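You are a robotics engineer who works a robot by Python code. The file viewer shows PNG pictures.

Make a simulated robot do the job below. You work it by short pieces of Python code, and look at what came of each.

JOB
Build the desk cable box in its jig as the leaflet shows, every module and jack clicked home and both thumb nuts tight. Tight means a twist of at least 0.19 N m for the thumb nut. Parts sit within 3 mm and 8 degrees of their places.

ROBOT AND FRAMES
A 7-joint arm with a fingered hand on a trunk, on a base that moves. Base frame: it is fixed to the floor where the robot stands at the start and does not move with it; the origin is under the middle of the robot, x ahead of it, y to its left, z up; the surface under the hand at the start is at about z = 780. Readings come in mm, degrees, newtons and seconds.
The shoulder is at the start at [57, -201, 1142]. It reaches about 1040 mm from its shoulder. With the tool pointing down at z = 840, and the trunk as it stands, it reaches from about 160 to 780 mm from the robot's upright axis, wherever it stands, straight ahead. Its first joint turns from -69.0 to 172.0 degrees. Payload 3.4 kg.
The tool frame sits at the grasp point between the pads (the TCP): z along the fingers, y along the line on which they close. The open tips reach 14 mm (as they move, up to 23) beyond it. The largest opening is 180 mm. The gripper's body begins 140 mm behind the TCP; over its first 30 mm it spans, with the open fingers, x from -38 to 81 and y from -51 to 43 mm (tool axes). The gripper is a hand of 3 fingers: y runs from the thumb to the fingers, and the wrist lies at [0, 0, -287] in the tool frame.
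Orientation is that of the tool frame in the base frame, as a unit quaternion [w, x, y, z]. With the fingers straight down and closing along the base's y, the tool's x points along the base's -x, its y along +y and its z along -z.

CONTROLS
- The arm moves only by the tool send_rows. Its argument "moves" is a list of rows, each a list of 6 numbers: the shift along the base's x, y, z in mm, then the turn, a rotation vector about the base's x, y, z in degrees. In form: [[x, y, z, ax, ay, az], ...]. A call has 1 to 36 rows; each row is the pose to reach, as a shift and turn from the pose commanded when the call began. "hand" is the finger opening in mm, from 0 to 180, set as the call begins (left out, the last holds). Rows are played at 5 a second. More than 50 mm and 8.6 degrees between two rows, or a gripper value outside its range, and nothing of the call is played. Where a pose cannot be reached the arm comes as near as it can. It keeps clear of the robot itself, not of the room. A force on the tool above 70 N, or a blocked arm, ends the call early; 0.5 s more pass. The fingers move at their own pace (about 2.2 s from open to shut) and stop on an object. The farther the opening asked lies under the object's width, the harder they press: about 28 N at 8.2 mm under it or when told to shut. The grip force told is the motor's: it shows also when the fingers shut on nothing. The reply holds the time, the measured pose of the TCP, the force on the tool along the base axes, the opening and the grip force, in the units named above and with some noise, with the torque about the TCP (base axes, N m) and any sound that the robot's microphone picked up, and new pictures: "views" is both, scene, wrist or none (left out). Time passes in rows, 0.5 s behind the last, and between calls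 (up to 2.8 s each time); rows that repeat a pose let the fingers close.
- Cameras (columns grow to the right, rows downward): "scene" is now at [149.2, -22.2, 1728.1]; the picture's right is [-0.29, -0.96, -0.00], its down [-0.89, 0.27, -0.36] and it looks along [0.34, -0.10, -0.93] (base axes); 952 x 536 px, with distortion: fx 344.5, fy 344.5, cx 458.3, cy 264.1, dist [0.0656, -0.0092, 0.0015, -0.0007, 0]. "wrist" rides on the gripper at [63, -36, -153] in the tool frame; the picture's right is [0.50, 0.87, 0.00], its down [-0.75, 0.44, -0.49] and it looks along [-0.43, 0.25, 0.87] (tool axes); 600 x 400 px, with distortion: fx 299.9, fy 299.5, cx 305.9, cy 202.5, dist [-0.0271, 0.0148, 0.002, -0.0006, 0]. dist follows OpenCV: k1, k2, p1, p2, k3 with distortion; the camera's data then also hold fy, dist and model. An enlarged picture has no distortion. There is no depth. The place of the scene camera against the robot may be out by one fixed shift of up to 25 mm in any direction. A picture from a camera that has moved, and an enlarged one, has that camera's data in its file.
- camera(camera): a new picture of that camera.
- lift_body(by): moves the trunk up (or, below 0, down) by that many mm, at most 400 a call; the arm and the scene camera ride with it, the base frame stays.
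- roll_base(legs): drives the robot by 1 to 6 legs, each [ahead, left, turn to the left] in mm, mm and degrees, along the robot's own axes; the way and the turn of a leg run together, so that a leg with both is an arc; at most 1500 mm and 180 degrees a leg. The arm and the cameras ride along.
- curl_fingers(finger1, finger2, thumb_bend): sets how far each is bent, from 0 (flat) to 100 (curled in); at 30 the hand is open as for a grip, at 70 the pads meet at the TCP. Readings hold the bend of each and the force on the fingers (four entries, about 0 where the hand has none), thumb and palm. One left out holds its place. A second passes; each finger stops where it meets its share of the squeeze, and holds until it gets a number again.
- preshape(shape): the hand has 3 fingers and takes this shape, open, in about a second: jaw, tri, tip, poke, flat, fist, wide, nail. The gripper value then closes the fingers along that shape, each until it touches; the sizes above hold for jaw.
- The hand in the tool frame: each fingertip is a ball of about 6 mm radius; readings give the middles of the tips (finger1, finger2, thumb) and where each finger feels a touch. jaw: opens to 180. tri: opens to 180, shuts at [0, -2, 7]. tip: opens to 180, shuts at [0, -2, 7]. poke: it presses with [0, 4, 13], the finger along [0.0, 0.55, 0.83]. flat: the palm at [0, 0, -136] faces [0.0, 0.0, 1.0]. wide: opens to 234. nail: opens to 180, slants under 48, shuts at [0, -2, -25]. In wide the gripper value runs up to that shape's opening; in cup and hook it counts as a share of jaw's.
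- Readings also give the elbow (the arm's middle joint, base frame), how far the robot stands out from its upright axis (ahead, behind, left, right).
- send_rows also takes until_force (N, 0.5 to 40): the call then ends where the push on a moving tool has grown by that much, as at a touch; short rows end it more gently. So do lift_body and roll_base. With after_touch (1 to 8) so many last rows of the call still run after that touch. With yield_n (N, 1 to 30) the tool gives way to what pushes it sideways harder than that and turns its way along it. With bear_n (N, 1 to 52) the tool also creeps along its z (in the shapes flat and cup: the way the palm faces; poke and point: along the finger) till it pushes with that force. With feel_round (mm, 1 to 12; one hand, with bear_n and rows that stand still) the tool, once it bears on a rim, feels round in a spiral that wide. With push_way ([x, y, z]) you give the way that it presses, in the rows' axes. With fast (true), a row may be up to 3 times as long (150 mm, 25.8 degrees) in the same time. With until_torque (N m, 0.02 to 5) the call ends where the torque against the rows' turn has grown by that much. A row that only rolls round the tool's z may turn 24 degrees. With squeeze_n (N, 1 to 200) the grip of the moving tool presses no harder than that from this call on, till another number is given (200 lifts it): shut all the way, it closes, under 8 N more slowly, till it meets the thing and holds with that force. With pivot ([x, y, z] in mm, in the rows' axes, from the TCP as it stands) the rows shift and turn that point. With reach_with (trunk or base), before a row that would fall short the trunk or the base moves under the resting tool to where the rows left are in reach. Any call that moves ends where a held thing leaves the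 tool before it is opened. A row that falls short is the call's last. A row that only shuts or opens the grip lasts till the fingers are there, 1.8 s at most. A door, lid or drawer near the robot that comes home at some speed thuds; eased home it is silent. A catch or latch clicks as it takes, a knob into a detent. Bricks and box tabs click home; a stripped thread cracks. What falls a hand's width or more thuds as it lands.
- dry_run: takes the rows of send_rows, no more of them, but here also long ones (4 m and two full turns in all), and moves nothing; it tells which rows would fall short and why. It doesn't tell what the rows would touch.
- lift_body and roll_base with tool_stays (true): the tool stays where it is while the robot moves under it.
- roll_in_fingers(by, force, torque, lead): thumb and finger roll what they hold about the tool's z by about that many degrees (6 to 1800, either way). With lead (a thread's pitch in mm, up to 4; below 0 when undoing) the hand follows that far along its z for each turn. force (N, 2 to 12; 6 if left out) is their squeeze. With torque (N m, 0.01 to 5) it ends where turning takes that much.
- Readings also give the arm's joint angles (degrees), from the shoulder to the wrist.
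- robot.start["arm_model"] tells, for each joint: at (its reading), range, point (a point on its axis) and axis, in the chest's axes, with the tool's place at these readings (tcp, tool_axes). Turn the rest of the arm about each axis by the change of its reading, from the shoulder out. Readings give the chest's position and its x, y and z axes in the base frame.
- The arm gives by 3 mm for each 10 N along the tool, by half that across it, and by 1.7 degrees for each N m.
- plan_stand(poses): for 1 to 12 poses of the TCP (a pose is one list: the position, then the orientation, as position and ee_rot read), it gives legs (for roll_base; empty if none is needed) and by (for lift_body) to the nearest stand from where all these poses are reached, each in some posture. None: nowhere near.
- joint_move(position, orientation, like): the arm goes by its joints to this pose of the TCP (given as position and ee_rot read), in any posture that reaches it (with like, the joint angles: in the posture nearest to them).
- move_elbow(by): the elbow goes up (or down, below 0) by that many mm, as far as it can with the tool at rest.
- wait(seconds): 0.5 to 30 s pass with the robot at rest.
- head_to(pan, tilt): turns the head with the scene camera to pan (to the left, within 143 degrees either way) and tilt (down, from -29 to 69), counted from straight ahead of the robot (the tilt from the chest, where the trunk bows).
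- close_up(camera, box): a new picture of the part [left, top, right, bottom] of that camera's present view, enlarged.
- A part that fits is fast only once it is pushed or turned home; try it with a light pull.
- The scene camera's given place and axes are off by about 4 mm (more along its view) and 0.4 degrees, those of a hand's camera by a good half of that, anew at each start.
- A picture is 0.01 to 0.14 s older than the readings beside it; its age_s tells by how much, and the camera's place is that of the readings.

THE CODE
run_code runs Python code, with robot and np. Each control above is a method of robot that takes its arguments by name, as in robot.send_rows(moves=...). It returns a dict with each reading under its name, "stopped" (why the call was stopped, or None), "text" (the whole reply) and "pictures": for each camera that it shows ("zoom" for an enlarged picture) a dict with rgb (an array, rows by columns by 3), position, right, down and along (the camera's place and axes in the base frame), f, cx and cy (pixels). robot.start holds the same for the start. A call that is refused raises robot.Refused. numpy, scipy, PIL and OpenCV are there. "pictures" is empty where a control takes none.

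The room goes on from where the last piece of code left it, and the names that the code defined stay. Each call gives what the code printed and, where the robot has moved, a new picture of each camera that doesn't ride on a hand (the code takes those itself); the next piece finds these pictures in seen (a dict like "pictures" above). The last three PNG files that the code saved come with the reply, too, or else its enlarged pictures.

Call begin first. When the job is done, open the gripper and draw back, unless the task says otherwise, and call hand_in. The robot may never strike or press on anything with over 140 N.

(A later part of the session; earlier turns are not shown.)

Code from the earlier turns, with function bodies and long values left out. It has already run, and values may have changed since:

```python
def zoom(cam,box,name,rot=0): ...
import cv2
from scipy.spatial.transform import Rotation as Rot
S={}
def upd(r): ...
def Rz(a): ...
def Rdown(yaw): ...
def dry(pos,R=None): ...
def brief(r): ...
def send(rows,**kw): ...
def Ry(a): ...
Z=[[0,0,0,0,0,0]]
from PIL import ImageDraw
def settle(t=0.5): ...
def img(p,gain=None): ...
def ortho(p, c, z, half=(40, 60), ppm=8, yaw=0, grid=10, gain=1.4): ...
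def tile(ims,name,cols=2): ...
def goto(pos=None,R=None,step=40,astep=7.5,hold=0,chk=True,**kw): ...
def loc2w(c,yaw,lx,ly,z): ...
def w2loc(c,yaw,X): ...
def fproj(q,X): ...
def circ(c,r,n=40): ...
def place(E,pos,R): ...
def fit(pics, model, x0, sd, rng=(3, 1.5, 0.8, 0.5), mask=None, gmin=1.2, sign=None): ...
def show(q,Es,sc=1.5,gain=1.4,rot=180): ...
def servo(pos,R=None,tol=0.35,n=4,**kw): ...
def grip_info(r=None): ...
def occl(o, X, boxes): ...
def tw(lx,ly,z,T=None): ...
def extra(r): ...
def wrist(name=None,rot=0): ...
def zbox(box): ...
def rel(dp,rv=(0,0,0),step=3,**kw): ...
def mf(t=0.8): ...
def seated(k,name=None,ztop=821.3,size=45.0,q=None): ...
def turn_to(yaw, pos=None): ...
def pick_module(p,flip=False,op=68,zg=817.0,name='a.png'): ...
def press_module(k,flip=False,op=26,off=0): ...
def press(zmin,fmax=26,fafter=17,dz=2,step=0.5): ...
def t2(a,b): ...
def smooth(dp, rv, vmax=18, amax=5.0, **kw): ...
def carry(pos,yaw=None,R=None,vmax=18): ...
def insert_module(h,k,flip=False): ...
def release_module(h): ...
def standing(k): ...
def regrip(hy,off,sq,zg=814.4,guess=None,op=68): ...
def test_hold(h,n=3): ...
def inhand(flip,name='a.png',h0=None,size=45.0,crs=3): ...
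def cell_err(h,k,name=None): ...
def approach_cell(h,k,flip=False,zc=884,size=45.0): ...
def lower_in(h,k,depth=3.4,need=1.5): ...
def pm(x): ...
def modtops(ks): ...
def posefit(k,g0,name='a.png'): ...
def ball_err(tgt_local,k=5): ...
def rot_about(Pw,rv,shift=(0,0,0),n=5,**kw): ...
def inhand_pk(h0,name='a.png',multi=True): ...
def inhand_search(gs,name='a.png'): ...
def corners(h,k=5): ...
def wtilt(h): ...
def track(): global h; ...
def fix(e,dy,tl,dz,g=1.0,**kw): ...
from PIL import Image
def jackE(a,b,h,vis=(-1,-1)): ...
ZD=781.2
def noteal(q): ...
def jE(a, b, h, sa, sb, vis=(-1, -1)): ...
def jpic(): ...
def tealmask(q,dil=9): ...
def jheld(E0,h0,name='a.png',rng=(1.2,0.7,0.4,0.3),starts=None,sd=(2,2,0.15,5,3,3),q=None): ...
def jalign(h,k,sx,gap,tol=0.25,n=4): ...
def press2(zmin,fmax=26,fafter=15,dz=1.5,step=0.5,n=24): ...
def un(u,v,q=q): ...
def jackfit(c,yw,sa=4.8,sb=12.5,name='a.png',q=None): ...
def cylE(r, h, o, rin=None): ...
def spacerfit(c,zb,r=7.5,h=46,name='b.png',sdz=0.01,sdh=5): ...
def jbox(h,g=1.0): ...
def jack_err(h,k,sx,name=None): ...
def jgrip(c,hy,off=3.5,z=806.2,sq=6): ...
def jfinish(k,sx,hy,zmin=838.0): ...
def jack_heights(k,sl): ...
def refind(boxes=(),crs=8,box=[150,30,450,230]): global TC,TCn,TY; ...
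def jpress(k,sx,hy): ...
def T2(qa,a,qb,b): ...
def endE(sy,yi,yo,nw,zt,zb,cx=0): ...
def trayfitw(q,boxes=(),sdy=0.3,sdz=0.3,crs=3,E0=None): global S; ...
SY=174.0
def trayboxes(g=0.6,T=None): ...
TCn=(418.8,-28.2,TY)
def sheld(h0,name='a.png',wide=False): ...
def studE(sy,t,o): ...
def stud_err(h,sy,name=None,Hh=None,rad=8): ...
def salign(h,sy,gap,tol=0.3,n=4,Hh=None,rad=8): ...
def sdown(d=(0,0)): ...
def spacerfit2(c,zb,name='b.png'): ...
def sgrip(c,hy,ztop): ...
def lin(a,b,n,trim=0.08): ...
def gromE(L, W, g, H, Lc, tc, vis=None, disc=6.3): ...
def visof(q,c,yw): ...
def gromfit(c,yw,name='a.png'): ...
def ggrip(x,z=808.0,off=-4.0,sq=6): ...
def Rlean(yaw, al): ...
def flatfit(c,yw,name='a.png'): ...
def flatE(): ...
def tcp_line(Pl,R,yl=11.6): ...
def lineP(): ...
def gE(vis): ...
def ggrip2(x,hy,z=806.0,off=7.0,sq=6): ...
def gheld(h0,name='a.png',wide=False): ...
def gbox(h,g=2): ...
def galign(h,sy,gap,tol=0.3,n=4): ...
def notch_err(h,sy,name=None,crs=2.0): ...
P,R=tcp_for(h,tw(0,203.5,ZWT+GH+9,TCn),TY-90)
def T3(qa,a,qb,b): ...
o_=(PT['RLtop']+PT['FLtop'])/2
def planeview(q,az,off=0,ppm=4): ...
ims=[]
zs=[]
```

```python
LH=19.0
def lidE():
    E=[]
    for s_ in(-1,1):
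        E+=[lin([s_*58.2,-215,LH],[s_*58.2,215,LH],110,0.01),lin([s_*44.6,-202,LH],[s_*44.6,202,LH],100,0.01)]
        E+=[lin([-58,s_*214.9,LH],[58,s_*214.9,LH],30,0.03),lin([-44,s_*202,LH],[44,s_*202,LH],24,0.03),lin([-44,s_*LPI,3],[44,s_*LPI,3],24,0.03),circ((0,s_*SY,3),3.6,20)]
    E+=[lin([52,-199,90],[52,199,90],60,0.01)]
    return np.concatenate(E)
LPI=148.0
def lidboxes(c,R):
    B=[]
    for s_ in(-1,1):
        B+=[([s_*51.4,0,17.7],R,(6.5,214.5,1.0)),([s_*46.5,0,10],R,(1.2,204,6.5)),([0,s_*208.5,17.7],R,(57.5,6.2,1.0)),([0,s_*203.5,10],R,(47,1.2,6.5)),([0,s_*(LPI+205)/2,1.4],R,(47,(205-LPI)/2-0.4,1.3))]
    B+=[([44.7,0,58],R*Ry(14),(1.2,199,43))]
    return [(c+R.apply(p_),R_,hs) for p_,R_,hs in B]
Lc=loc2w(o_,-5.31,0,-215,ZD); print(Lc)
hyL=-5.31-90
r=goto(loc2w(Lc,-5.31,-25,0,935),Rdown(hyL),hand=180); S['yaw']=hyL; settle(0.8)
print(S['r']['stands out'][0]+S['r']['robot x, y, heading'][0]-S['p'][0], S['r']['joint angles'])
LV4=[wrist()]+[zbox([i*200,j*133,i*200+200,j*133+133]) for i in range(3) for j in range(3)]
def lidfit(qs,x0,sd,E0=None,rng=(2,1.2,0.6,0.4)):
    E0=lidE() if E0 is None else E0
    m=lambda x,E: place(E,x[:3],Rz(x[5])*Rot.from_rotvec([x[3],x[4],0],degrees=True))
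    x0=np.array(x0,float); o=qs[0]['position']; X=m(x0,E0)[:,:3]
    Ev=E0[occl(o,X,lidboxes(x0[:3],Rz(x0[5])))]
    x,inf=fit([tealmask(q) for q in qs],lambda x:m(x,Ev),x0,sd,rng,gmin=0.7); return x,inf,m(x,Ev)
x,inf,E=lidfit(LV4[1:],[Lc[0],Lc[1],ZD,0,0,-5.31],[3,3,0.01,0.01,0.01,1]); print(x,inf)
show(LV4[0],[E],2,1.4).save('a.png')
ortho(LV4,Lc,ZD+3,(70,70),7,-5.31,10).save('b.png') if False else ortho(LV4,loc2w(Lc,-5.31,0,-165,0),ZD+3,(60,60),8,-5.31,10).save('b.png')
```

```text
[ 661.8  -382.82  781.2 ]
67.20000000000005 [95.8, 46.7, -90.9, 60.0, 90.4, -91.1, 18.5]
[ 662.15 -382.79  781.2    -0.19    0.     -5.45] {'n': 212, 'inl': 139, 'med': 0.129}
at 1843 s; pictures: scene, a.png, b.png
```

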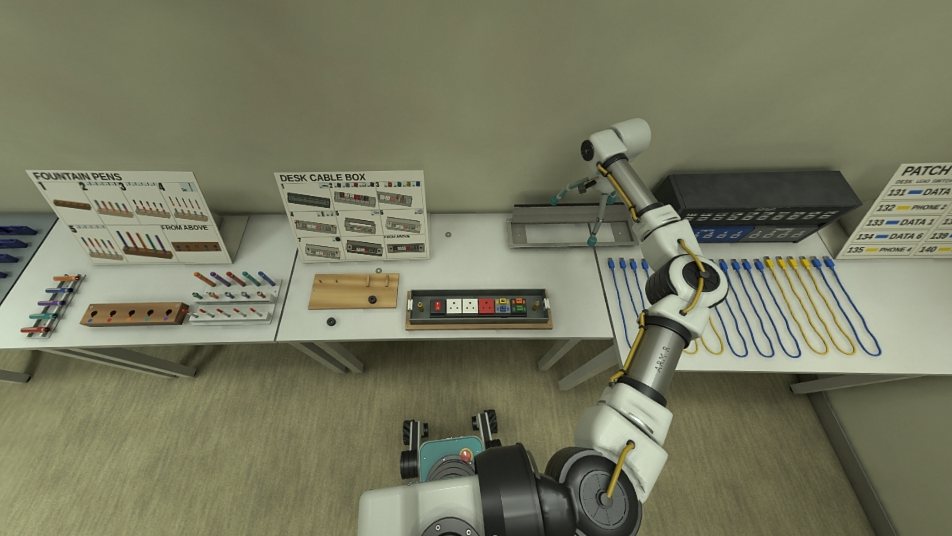

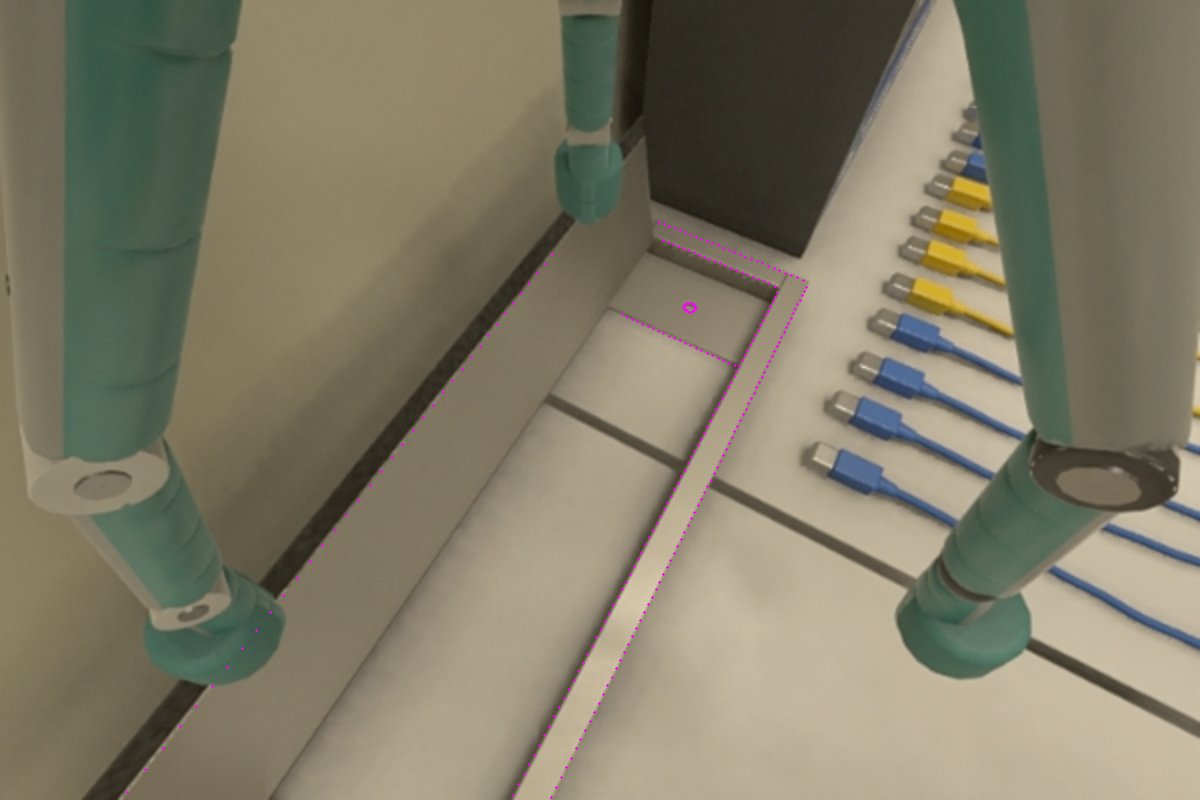

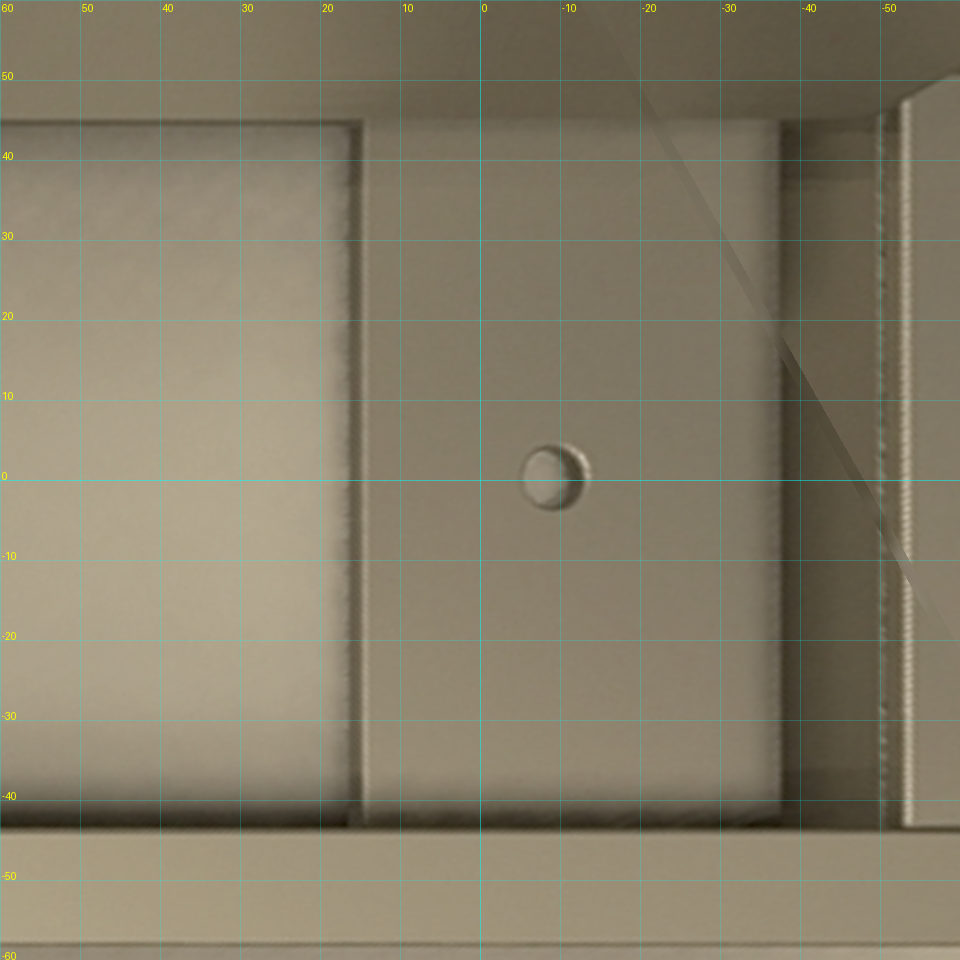

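```python
LPI=150.5; Lc=np.array([662.1,-382.8,ZD]); LY=-5.4; hyL=LY-90
r=upd(robot.curl_fingers(thumb_bend=26)); print(r['fingertips'],r['bend'])
P=loc2w(Lc,LY,28.5,0,925); r=goto(P,Rdown(hyL),step=10,until_force=4); print(brief(r)); servo(P,Rdown(hyL),n=2,until_force=4); print(mf())
P[2]=860; r=goto(P,Rdown(hyL),step=6,until_force=3); print(brief(r)); settle(0.5); print(grip_info())
q=wrist('w.png',180); z=zoom('scene',[520,150,700,255],'b.png')
```

```text
[[83.7, 47.7, 8.4], [-83.9, 47.7, 6.7], [-0.6, -102.3, 4.7]] [30.0, 30.0, 26.0]
Traceback (most recent call last):
  File "code205", line 3, in <module>
    P=loc2w(Lc,LY,28.5,0,925); r=goto(P,Rdown(hyL),step=10,until_force=4); print(brief(r)); servo(P,Rdown(hyL),n=2,until_force=4); print(mf())
                                 ~~~~^^^^^^^^^^^^^^^^^^^^^^^^^^^^^^^^^^^^
  File "code27", line 12, in goto
    if not t.startswith('every'): raise RuntimeError(t)
                                  ^^^^^^^^^^^^^^^^^^^^^
RuntimeError: would fall short: row 6 (row 6: the arm is stretched; short by 12.0 mm and 0.0 degrees; the last pose is in reach with the trunk moved by -50.0 mm; with reach_with the robot looks for a place from which the rows are in reach)
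at 1844 s; pictures: scene
```

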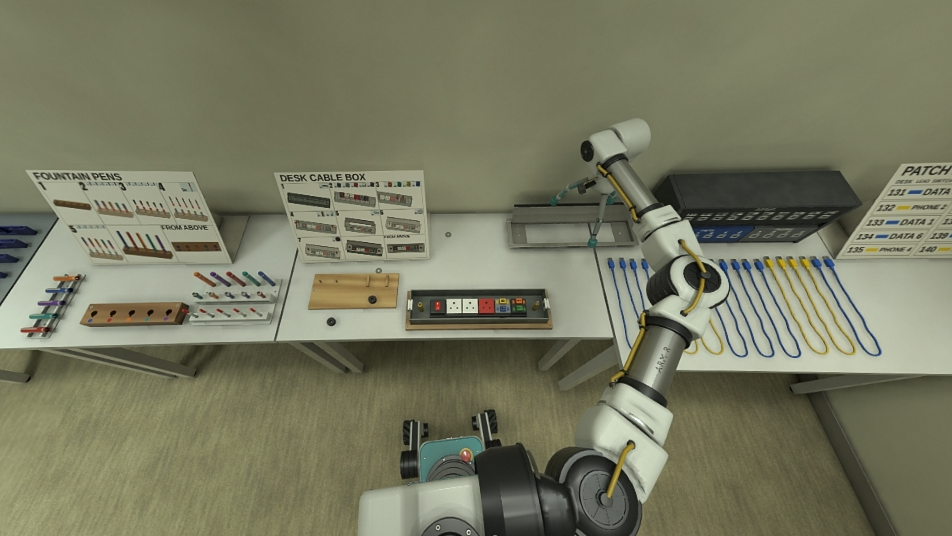

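```python
goto([590,-250,950],Rdown(hyL))
r=upd(robot.roll_base(legs=[[0,-130,0]])); print([l for l in r['text'].split('\n') if l.startswith(('robot x','stopped','position'))],r['stopped']); settle()
for P_ in (loc2w(Lc,LY,28.5,0,925),loc2w(Lc,LY,28.5,0,796),tw(27,0,900,TCn),tw(27,0,850,TCn)): print(P_,dry(P_,Rdown(hyL))[:90])
r=goto(loc2w(Lc,LY,0,0,925),Rdown(hyL),step=20,until_force=4); settle(0.8)
print(S['r']['stands out'][0]+S['r']['robot x, y, heading'][0]-S['p'][0], S['r']['joint angles'])
LV4=[wrist()]+[zbox([100+i*133,j*133,100+i*133+200,j*133+133]) for i in range(3) for j in range(3)]
x,inf,E=lidfit(LV4[1:],[Lc[0],Lc[1],ZD,0,0,LY],[3,3,0.01,0.01,0.01,1],rng=(3,2,1.2,0.6,0.4)); print(x,inf)
show(LV4[0],[E],2,1.4).save('a.png')
```

```text
['position: [588.3, -353.2, 959.8]', 'robot x, y, heading: [-62.2, -22.7, -0.2]'] None
[ 690.47 -385.48  925.  ] every row is in reach
[ 690.47 -385.48  796.  ] every row is in reach
[445.66 -30.91 900.  ] every row is in reach
[445.66 -30.91 850.  ] every row is in reach
64.5 [94.7, 37.6, -90.3, 65.4, 89.8, -91.2, 32.6]
[ 662.48 -379.87  781.81   -0.57    0.42   -5.51] {'n': 317, 'inl': 211, 'med': 0.097}
at 1854 s; pictures: scene, a.png
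```

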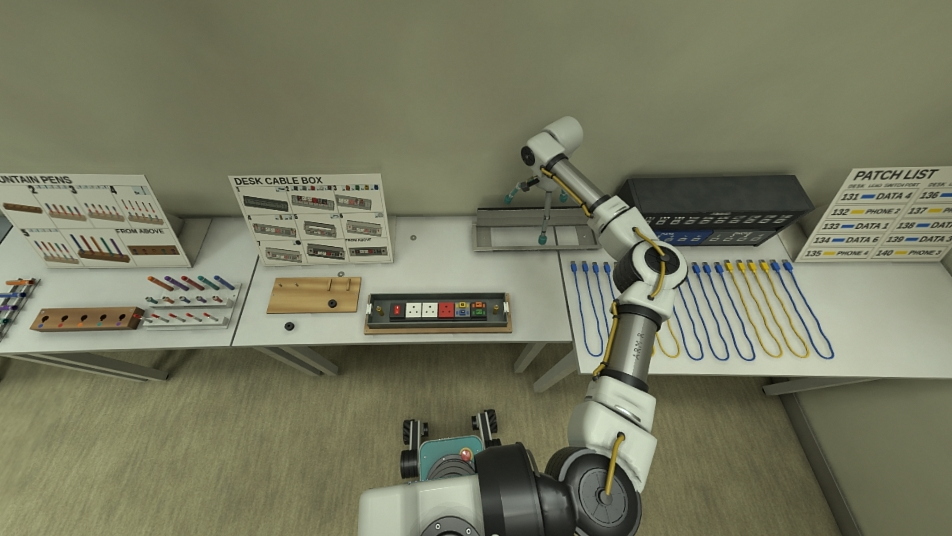

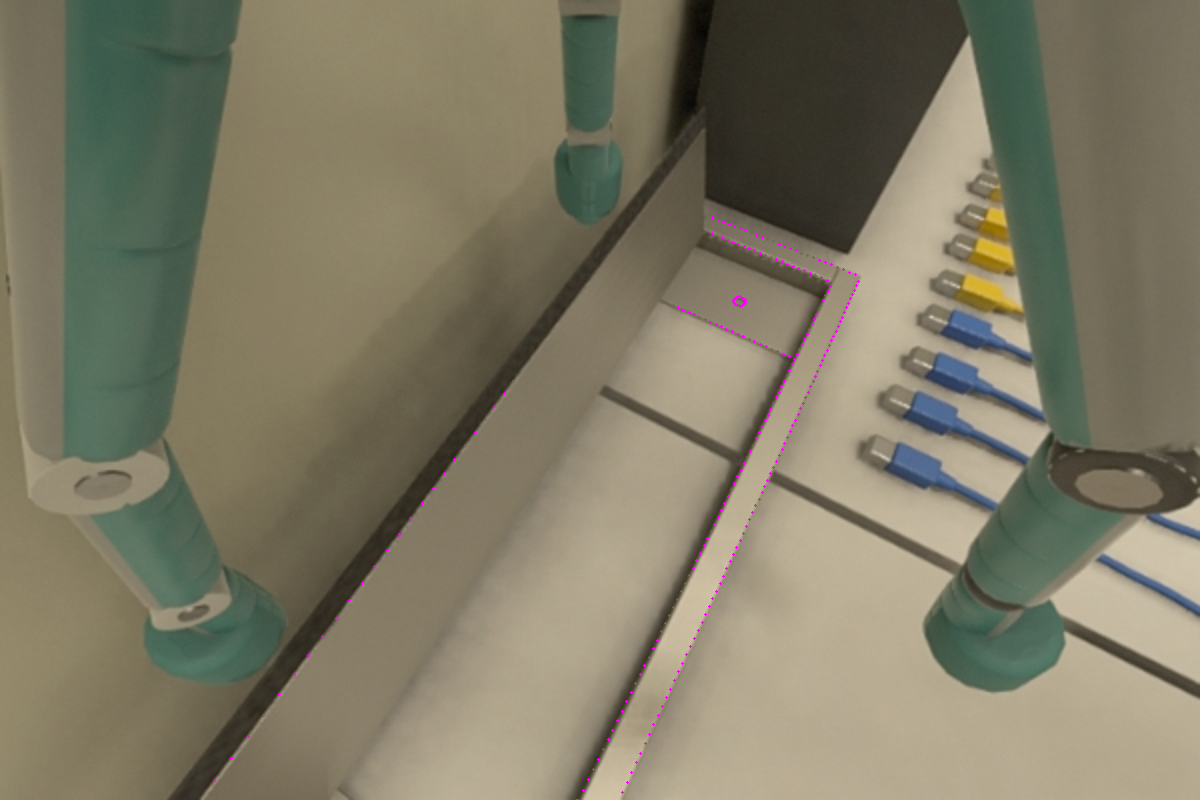

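```python
Lc=np.array([662.4,-381.5,ZD]); LY=-5.45; hyL=LY-90
P=loc2w(Lc,LY,28.5,0,925); r=goto(P,Rdown(hyL),step=5,until_force=3); print(brief(r)); servo(P,Rdown(hyL),n=2,until_force=3); print(mf())
P[2]=850; r=goto(P,Rdown(hyL),step=6,until_force=3); print(brief(r)); settle(0.5); print(grip_info())
q=wrist('w.png',180); z=zoom('scene',[460,160,620,255],'b.png')
qs=[zbox([100+i*133,j*133,100+i*133+200,j*133+133]) for i in range(3) for j in range(3)]
x,inf,E=lidfit(qs,[Lc[0],Lc[1],ZD,0,0,LY],[3,3,0.01,0.01,0.01,1]); print(x,inf,w2loc(x,x[5],S['bp']))
```

```text
t=1856.5 pos=[ 688.5 -387.5  923.8] F=[0.2, 0.4, -0.6] T=[0.02, 0.01, -0.01] w=156.9 g=0.1 stop=None
(array([ 0.08, -0.14, -0.27]), array([-0.01,  0.03,  0.  ]))
t=1864.1 pos=[ 690.4 -384.7  849.4] F=[0.2, 0.1, -0.1] T=[0.02, 0.0, 0.03] w=156.9 g=0.0 stop=None
w=156.9 g=0.0 ff=[0.0, 0.0, 0.0, 0.0] tips=[[83.7, 47.7, 8.4], [-83.9, 47.7, 6.7], [-0.6, -102.3, 4.7]] touch=None F=[0.25, -0.21, 0.05]
[ 663.07 -379.05  782.87   -0.36    0.     -5.34] {'n': 195, 'inl': 172, 'med': 0.083} [27.95 -2.86]
at 1865 s; pictures: scene, w.png, b.png
```

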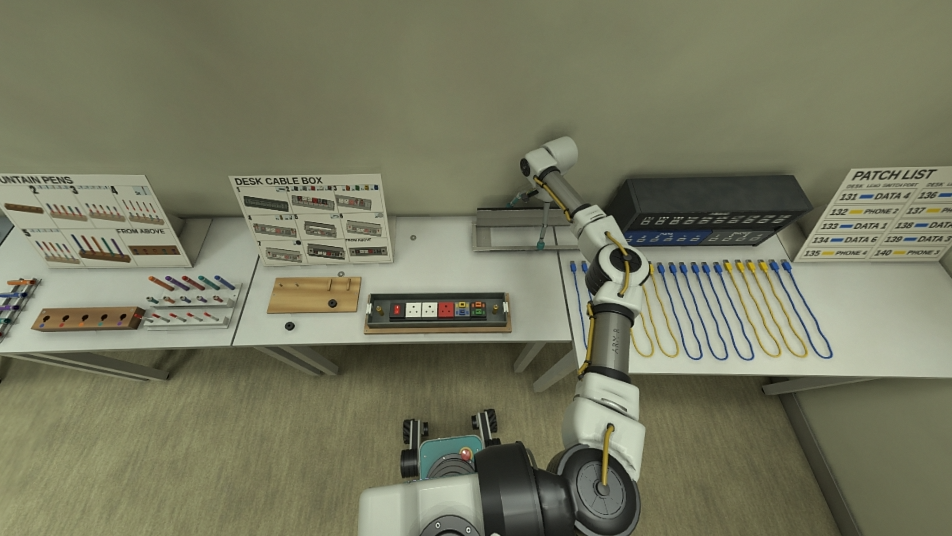

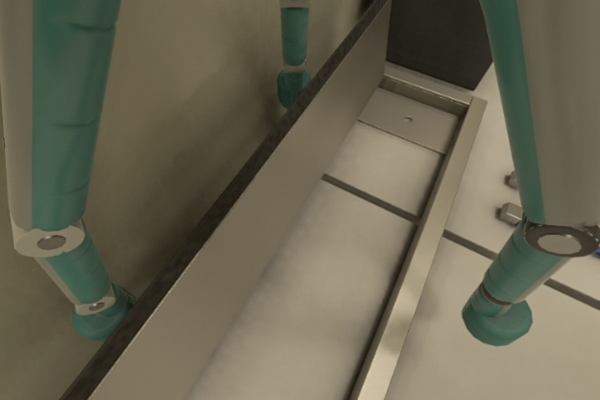

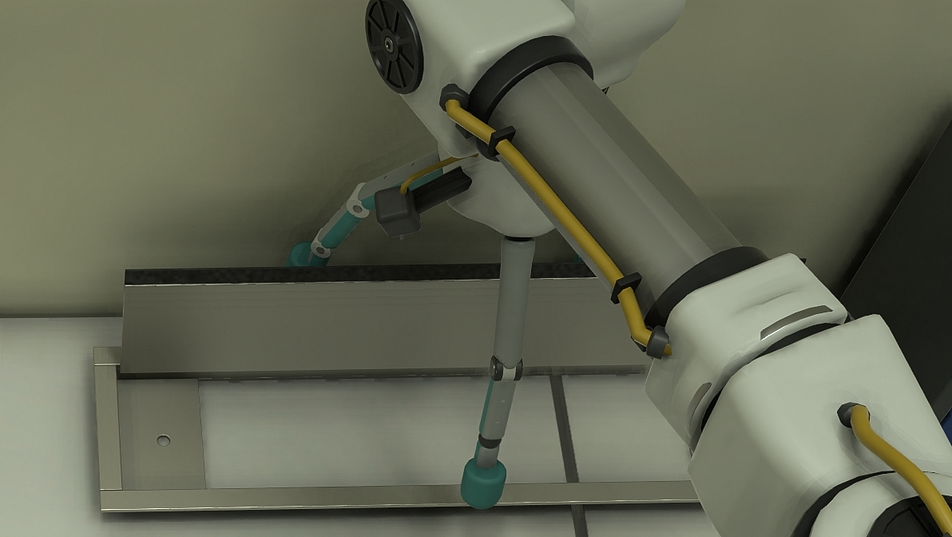

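```python
r=send([[0,0,-(S['p'][2]-798.0)*i/17,0,0,0] for i in range(1,18)],until_force=3); extra(r); print(brief(r)); settle(0.5); print(grip_info())
r=upd(robot.curl_fingers(finger1=37,finger2=37)); print(grip_info(),r['bend'])
z=zoom('scene',[460,160,620,255],'b.png'); wrist('w.png',180);
```

```text
t=1868.5 pos=[ 691.7 -385.2  796. ] F=[0.0, -0.1, -0.1] T=[-0.02, 0.02, 0.01] w=156.9 g=0.1 stop=None
w=156.9 g=0.0 ff=[0.1, 0.1, 0.0, 0.0] tips=[[83.7, 47.7, 8.4], [-83.9, 47.7, 6.7], [-0.6, -102.3, 4.7]] touch=None F=[0.13, 0.33, 0.28]
w=143.4 g=0.0 ff=[0.1, 0.1, 0.0, 0.0] tips=[[70.3, 39.5, 7.5], [-69.5, 41.2, 7.7], [-0.6, -102.3, 4.7]] touch=None F=[-0.13, -0.15, -0.01] [37.0, 37.0, 26.0]
at 1870 s; pictures: scene, b.png, w.png
```

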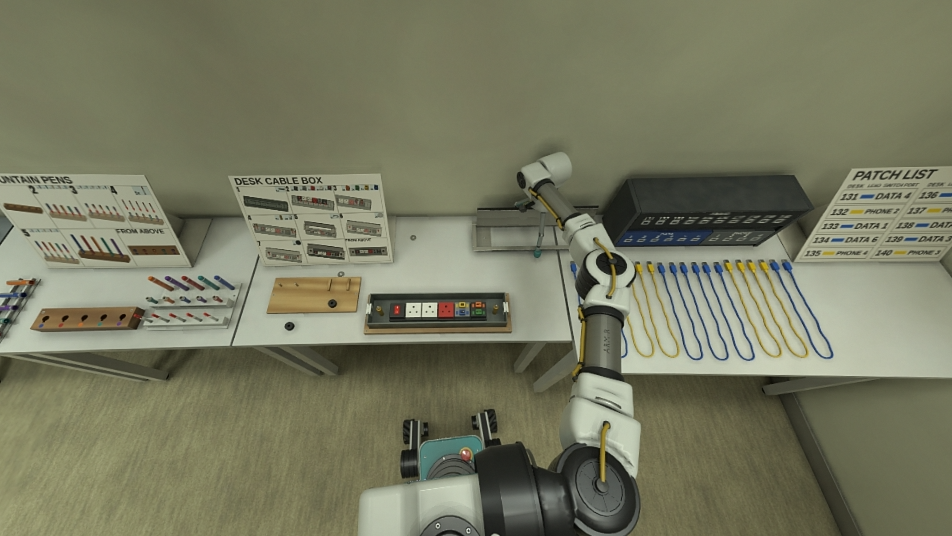

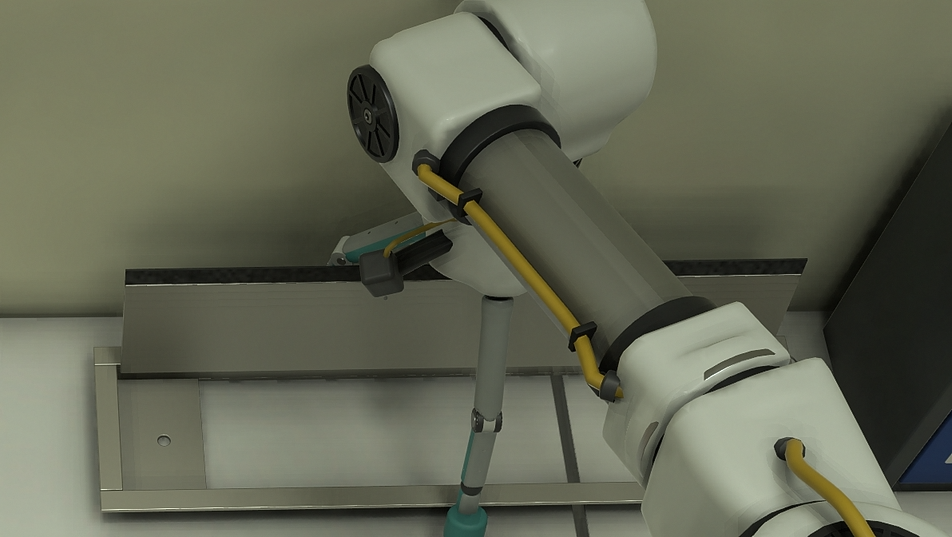

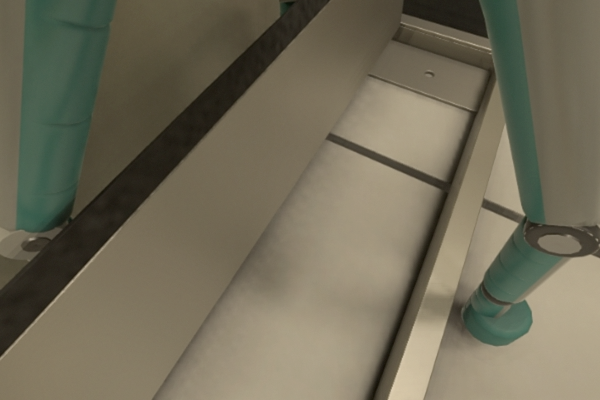

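```python
rel([0,0,1.2],step=1)
r=send(Z*10,hand=0,squeeze_n=18); extra(r); settle(0.6); print(grip_info(),S['r']['bend'],S['p'])
def lidpics():
    settle(0.6); return [zbox([60+i*130,j*130,60+i*130+200,j*130+133]) for i in range(3) for j in range(3)]
def lidE():
    E=[]
    for s_ in(-1,1):
        E+=[lin([s_*58.2,-215,LH],[s_*58.2,215,LH],110,0.01),lin([s_*44.6,-202,LH],[s_*44.6,202,LH],100,0.01)]
        E+=[lin([-58,s_*214.9,LH],[58,s_*214.9,LH],30,0.03),lin([-44,s_*202,LH],[44,s_*202,LH],24,0.03),lin([-44,s_*LPI,3],[44,s_*LPI,3],24,0.03),circ((0,s_*SY,3),4.0,20),lin([-44,s_*202,3],[44,s_*202,3],24,0.03)]
    E+=[lin([52,-199,90],[52,199,90],80,0.01)]
    return np.concatenate(E)
x,inf,E=lidfit(lidpics(),[Lc[0],Lc[1]+1.5,ZD,0,0,LY],[3,3,1,1,1,1],rng=(3,2,1.2,0.6,0.4)); print(x,inf,w2loc(x,x[5],S['bp']))
smooth([0,0,4],[0,0,0],1.5); print(mf(),grip_info())
x,inf,E=lidfit(lidpics(),x+[0,0,3,0,0,0],[3,3,3,2,2,1],rng=(3,2,1.2,0.6,0.4)); print(x,inf,w2loc(x,x[5],S['bp']),S['bp'])
show(wrist(),[E],2,1.4).save('a.png')
```

```text
w=133.7 g=17.6 ff=[6.2, 6.5, 0.0, 0.0] tips=[[41.6, 28.4, 6.2], [-41.8, 28.6, 6.8], [0.1, -97.2, 6.6]] touch=[[43.9, 25.4, 2.1], [-42.7, 27.0, 1.1], [0.3, -91.8, -1.1]] F=[0.84, -0.35, -0.07] [50.0, 51.0, 30.0] [ 690.2 -385.2  799.2]
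[ 660.83 -379.01  781.34   -0.22    4.67   -5.13] {'n': 28, 'inl': 24, 'med': 0.096} [28.34 -3.59]
(array([-0.93, -0.45,  2.63]), array([0.03, 0.28, 0.  ])) w=82.0 g=5.0 ff=[1.9, 1.8, 0.1, 0.1] tips=[[18.9, 13.1, 4.6], [-18.6, 11.7, 5.5], [0.0, -68.9, 6.8]] touch=[[45.6, 22.9, -38.5], [-45.6, 22.2, -38.2], [-0.4, -66.7, 10.5]] F=[-0.93, -0.45, 2.63]
[ 662.19 -388.09  790.5     3.96   14.26   -5.8 ] {'n': 41, 'inl': 35, 'med': 0.156} [27.72  5.31] [ 690.3  -385.61  803.22]
at 1879 s; pictures: scene, a.png
```

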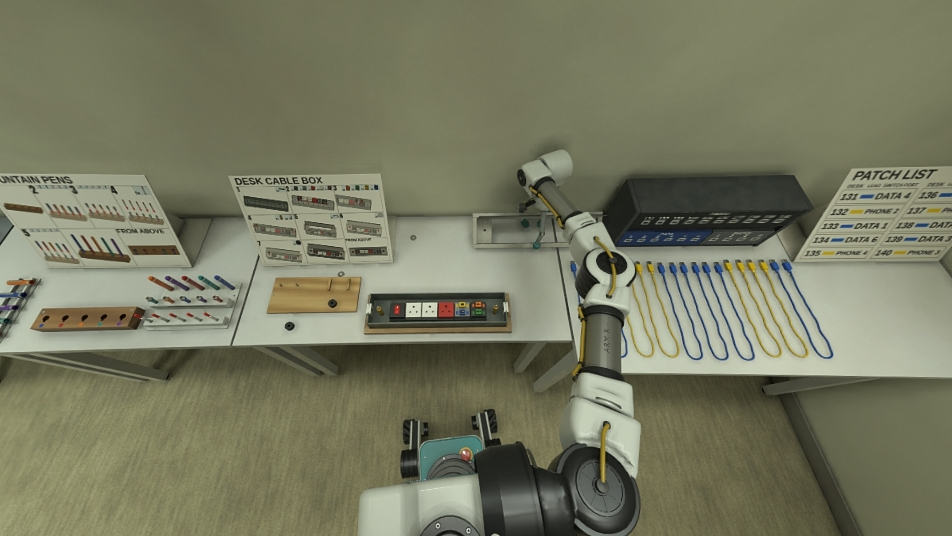

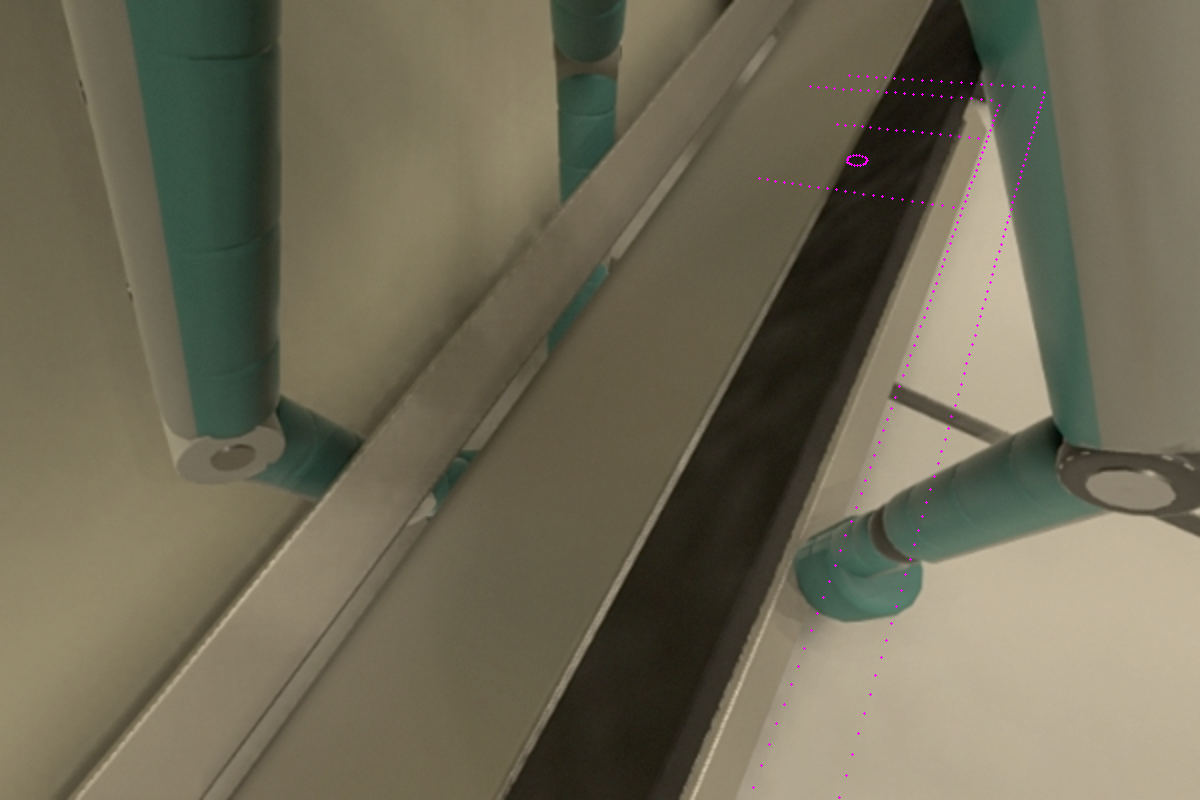

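```python
import inspect
q1=zoom('scene',[460,160,620,255],'a.png')
q2=wrist('w.png',180)
```

```text
at 1879 s; pictures: a.png, w.png
```

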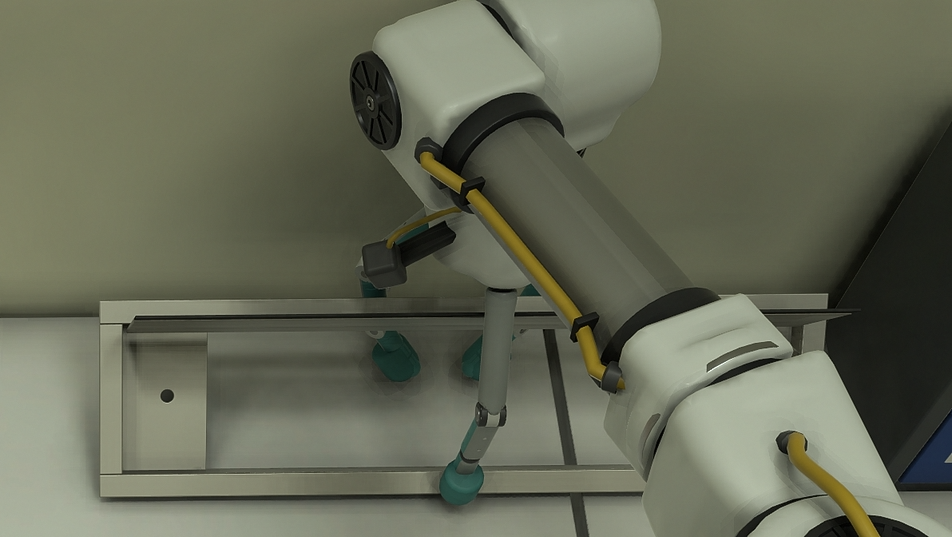

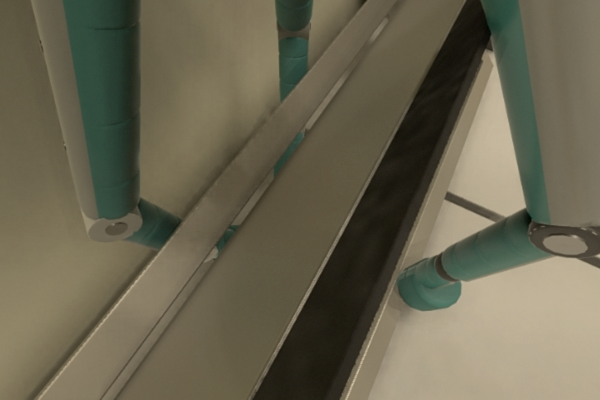

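```python
r=settle(0.5); print(r['text'])
```

```text
time_s: 1879.9
position: [690.6, -385.4, 803.3]
ee_rot: [-0.002, 0.74, 0.672, -0.002]
force: [-0.3, -0.8, 2.7]
mean force: [-0.71, -0.36, 2.1]
torque: [0.03, 0.27, -0.01]
gripper_width: 82.0
grasp_force: 5.1
shape: jaw
bend: [63.0, 63.0, 43.0]
finger forces: [1.8, 1.9, 0.0, 0.0, 5.2, 0.0]
fingertips: [[18.9, 13.1, 4.6], [-18.6, 11.7, 5.5], [0.0, -68.9, 6.8]]
touch: [[46.5, 22.0, -37.7], [-46.1, 21.1, -37.4], [0.3, -66.5, 10.6]]
joint angles: [84.5, 28.7, -91.2, 44.6, 88.3, -80.9, 21.3]
elbow: [320.0, -379.6, 1153.5]
trunk travel left (down, up): [-315.0, 227.0]
robot x, y, heading: [-59.6, -20.5, -0.4]
stands out: [802.0, 287.0, 270.0, 429.0]
chest position: [-37.5, -26.0, 1210.1]
chest axes: [[0.998, -0.0053, -0.0623], [0.0055, 1.0, 0.0041], [0.0623, -0.0045, 0.9981]]
head pan, tilt: [-6.0, 62.1]
at 1880 s; pictures: scene
```

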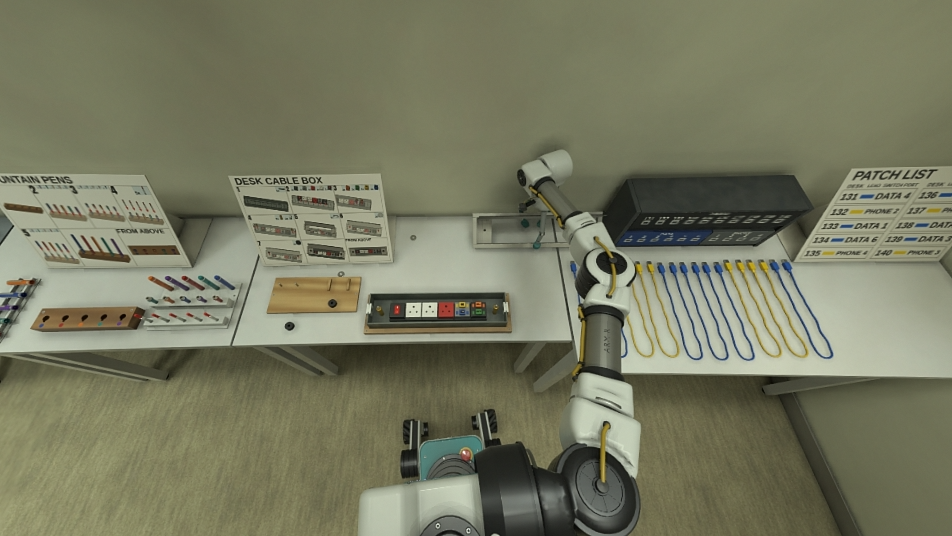

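```python
def curl(**kw):
    r=upd(robot.curl_fingers(**kw)); print(kw,'bend',r['bend'],'ff',r['finger forces'],'tips',r['fingertips'],'touch',r.get('touch'),'F',r['force']); extra(r); return r
curl(finger1=60,finger2=60)
curl(finger1=57,finger2=57,thumb_bend=41)
curl(finger1=54,finger2=54)
q1=zoom('scene',[460,160,620,255],'a.png')
q2=wrist('w.png',180)
```

```text
{'finger1': 60, 'finger2': 60} bend [62.0, 61.0, 43.0] ff [2.2, 0.5, 0.0, 0.0, 2.3, 0.0] tips [[20.4, 14.0, 5.3], [-22.1, 14.8, 5.9], [0.0, -70.1, 6.9]] touch [[46.0, 23.0, -36.6], [-46.6, 21.9, -35.8], [-0.5, -66.8, 9.8]] F [1.2, -0.7, 2.6]
{'finger1': 57, 'finger2': 57, 'thumb_bend': 41} bend [55.0, 55.0, 40.0] ff [1.7, 3.8, 0.0, 0.1, 7.6, 0.1] tips [[32.9, 22.4, 6.1], [-34.6, 21.5, 6.7], [0.0, -73.9, 6.9]] touch [[47.2, 25.1, -18.1], [-48.2, 25.8, -17.8], [-0.6, -72.8, 9.7]] F [-0.3, -0.8, 5.7]
{'finger1': 54, 'finger2': 54} bend [54.0, 55.0, 41.0] ff [0.0, 2.6, 0.0, 0.0, 4.7, 0.1] tips [[36.1, 24.0, 6.0], [-32.9, 22.8, 6.2], [-0.7, -75.9, 6.2]] touch [None, [-48.1, 26.3, -16.7], [0.1, -73.8, 10.9]] F [0.2, -1.2, 2.8]
at 1884 s; pictures: scene, a.png, w.png
```

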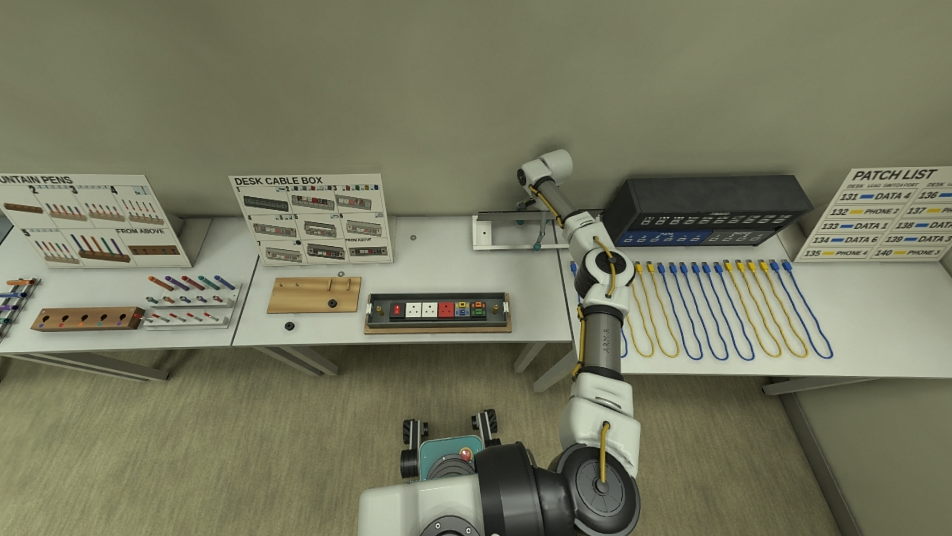

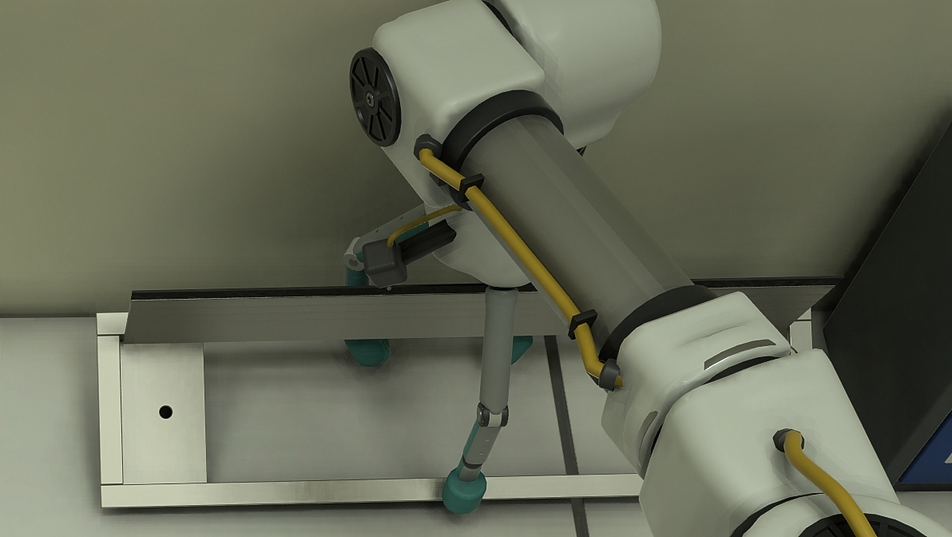

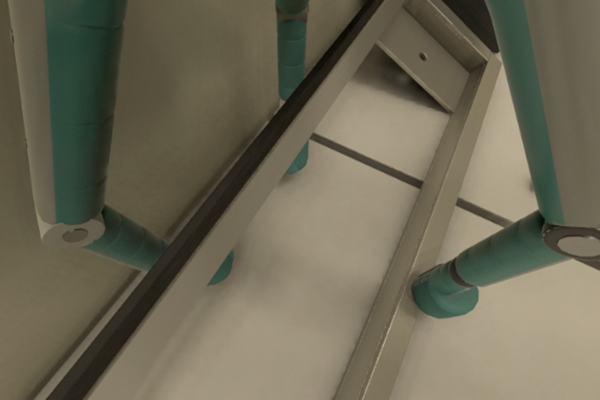

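```python
curl(thumb_bend=39)
curl(finger1=52,finger2=52)
curl(thumb_bend=37)
curl(finger1=50,finger2=50)
q1=zoom('scene',[460,160,620,255],'a.png')
q2=wrist('w.png',180)
```

```text
{'thumb_bend': 39} bend [54.0, 54.0, 40.0] ff [2.4, 1.1, 0.0, 0.0, 8.0, 0.0] tips [[35.1, 24.9, 6.3], [-34.0, 24.9, 7.1], [0.2, -80.1, 5.9]] touch [[42.6, 23.9, -8.0], [-42.0, 23.5, -7.9], [-0.2, -77.2, 9.2]] F [-2.7, -0.6, 4.8]
{'finger1': 52, 'finger2': 52} bend [51.0, 51.0, 39.0] ff [1.9, 0.2, 0.0, 0.0, 6.6, 0.1] tips [[40.5, 27.7, 7.1], [-39.8, 28.1, 7.2], [0.2, -80.1, 5.9]] touch [[50.0, 27.1, -12.9], None, [-0.1, -79.3, 9.9]] F [1.3, 0.3, 5.4]
{'thumb_bend': 37} bend [55.0, 52.0, 37.0] ff [3.6, 0.4, 0.1, 0.0, 4.3, 0.0] tips [[33.8, 24.6, 4.6], [-38.0, 27.0, 7.5], [0.3, -90.2, 4.1]] touch [[41.0, 24.3, -9.2], [-50.8, 27.8, -16.2], [0.1, -87.7, 6.6]] F [0.2, 0.2, 1.4]
{'finger1': 50, 'finger2': 50} bend [47.0, 48.0, 36.0] ff [0.9, 1.8, 0.0, 0.0, 6.5, 0.1] tips [[49.9, 30.0, 4.7], [-47.0, 28.8, 5.8], [-0.4, -88.5, 4.9]] touch [[54.2, 27.0, -6.1], [-51.6, 26.9, -6.2], [0.2, -87.9, 9.3]] F [2.5, -1.5, 6.0]
at 1889 s; pictures: scene, a.png, w.png
```

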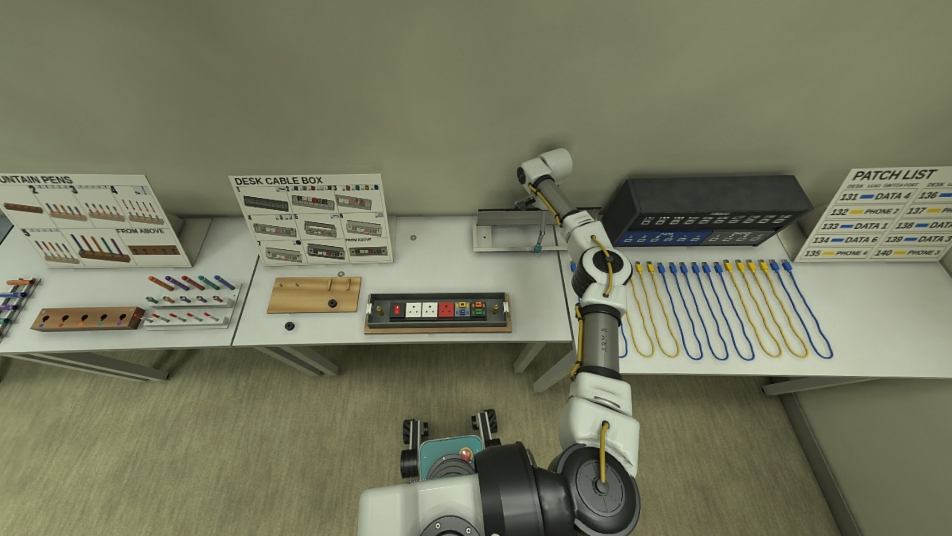

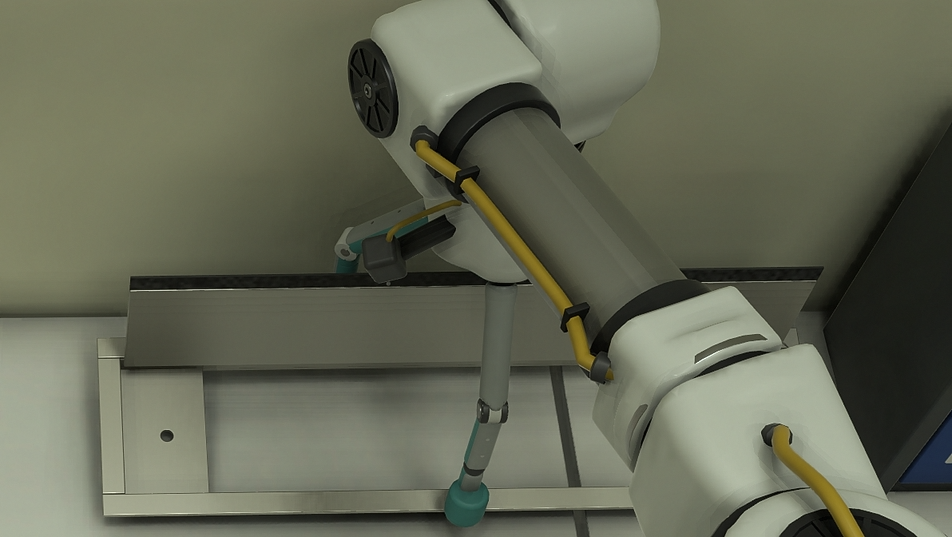

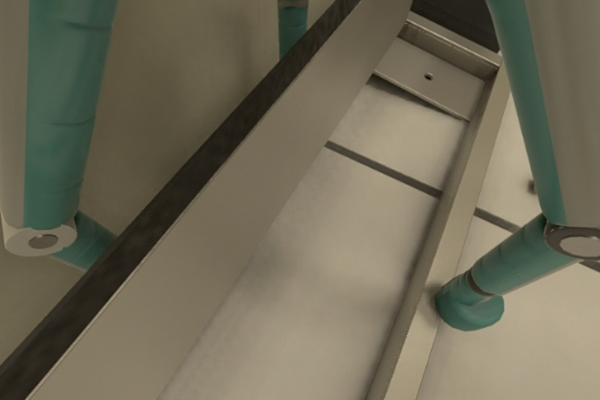

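```python
curl(finger1=46,finger2=46)
curl(finger1=43,finger2=43)
curl(thumb_bend=33)
q1=zoom('scene',[460,160,620,255],'a.png')
q2=wrist('w.png',180)
```

```text
{'finger1': 46, 'finger2': 46} bend [49.0, 49.0, 35.0] ff [0.9, 2.4, 0.1, 0.0, 6.4, 0.0] tips [[45.4, 27.8, 6.3], [-45.1, 28.2, 6.6], [-0.5, -91.6, 4.7]] touch [[45.6, 23.3, 7.1], [-45.4, 23.0, 7.0], [0.0, -92.0, 10.0]] F [4.4, -0.8, 7.7]
{'finger1': 43, 'finger2': 43} bend [45.0, 45.0, 36.0] ff [2.3, 1.3, 0.0, 0.0, 10.2, 0.0] tips [[54.5, 33.3, 6.7], [-52.8, 33.0, 6.0], [0.4, -84.9, 6.7]] touch [[53.8, 27.3, 8.2], [-53.1, 26.9, 8.3], [-0.3, -84.6, 10.7]] F [2.5, -1.0, 10.1]
{'thumb_bend': 33} bend [43.0, 43.0, 33.0] ff [0.4, 0.3, 0.0, 0.0, 2.4, 0.2] tips [[57.3, 33.6, 7.3], [-58.3, 33.8, 7.3], [-0.2, -95.4, 5.7]] touch [[57.5, 28.6, 6.5], None, [-0.3, -89.8, 2.9]] F [-2.3, 0.1, 0.8]
at 1893 s; pictures: scene, a.png, w.png
```

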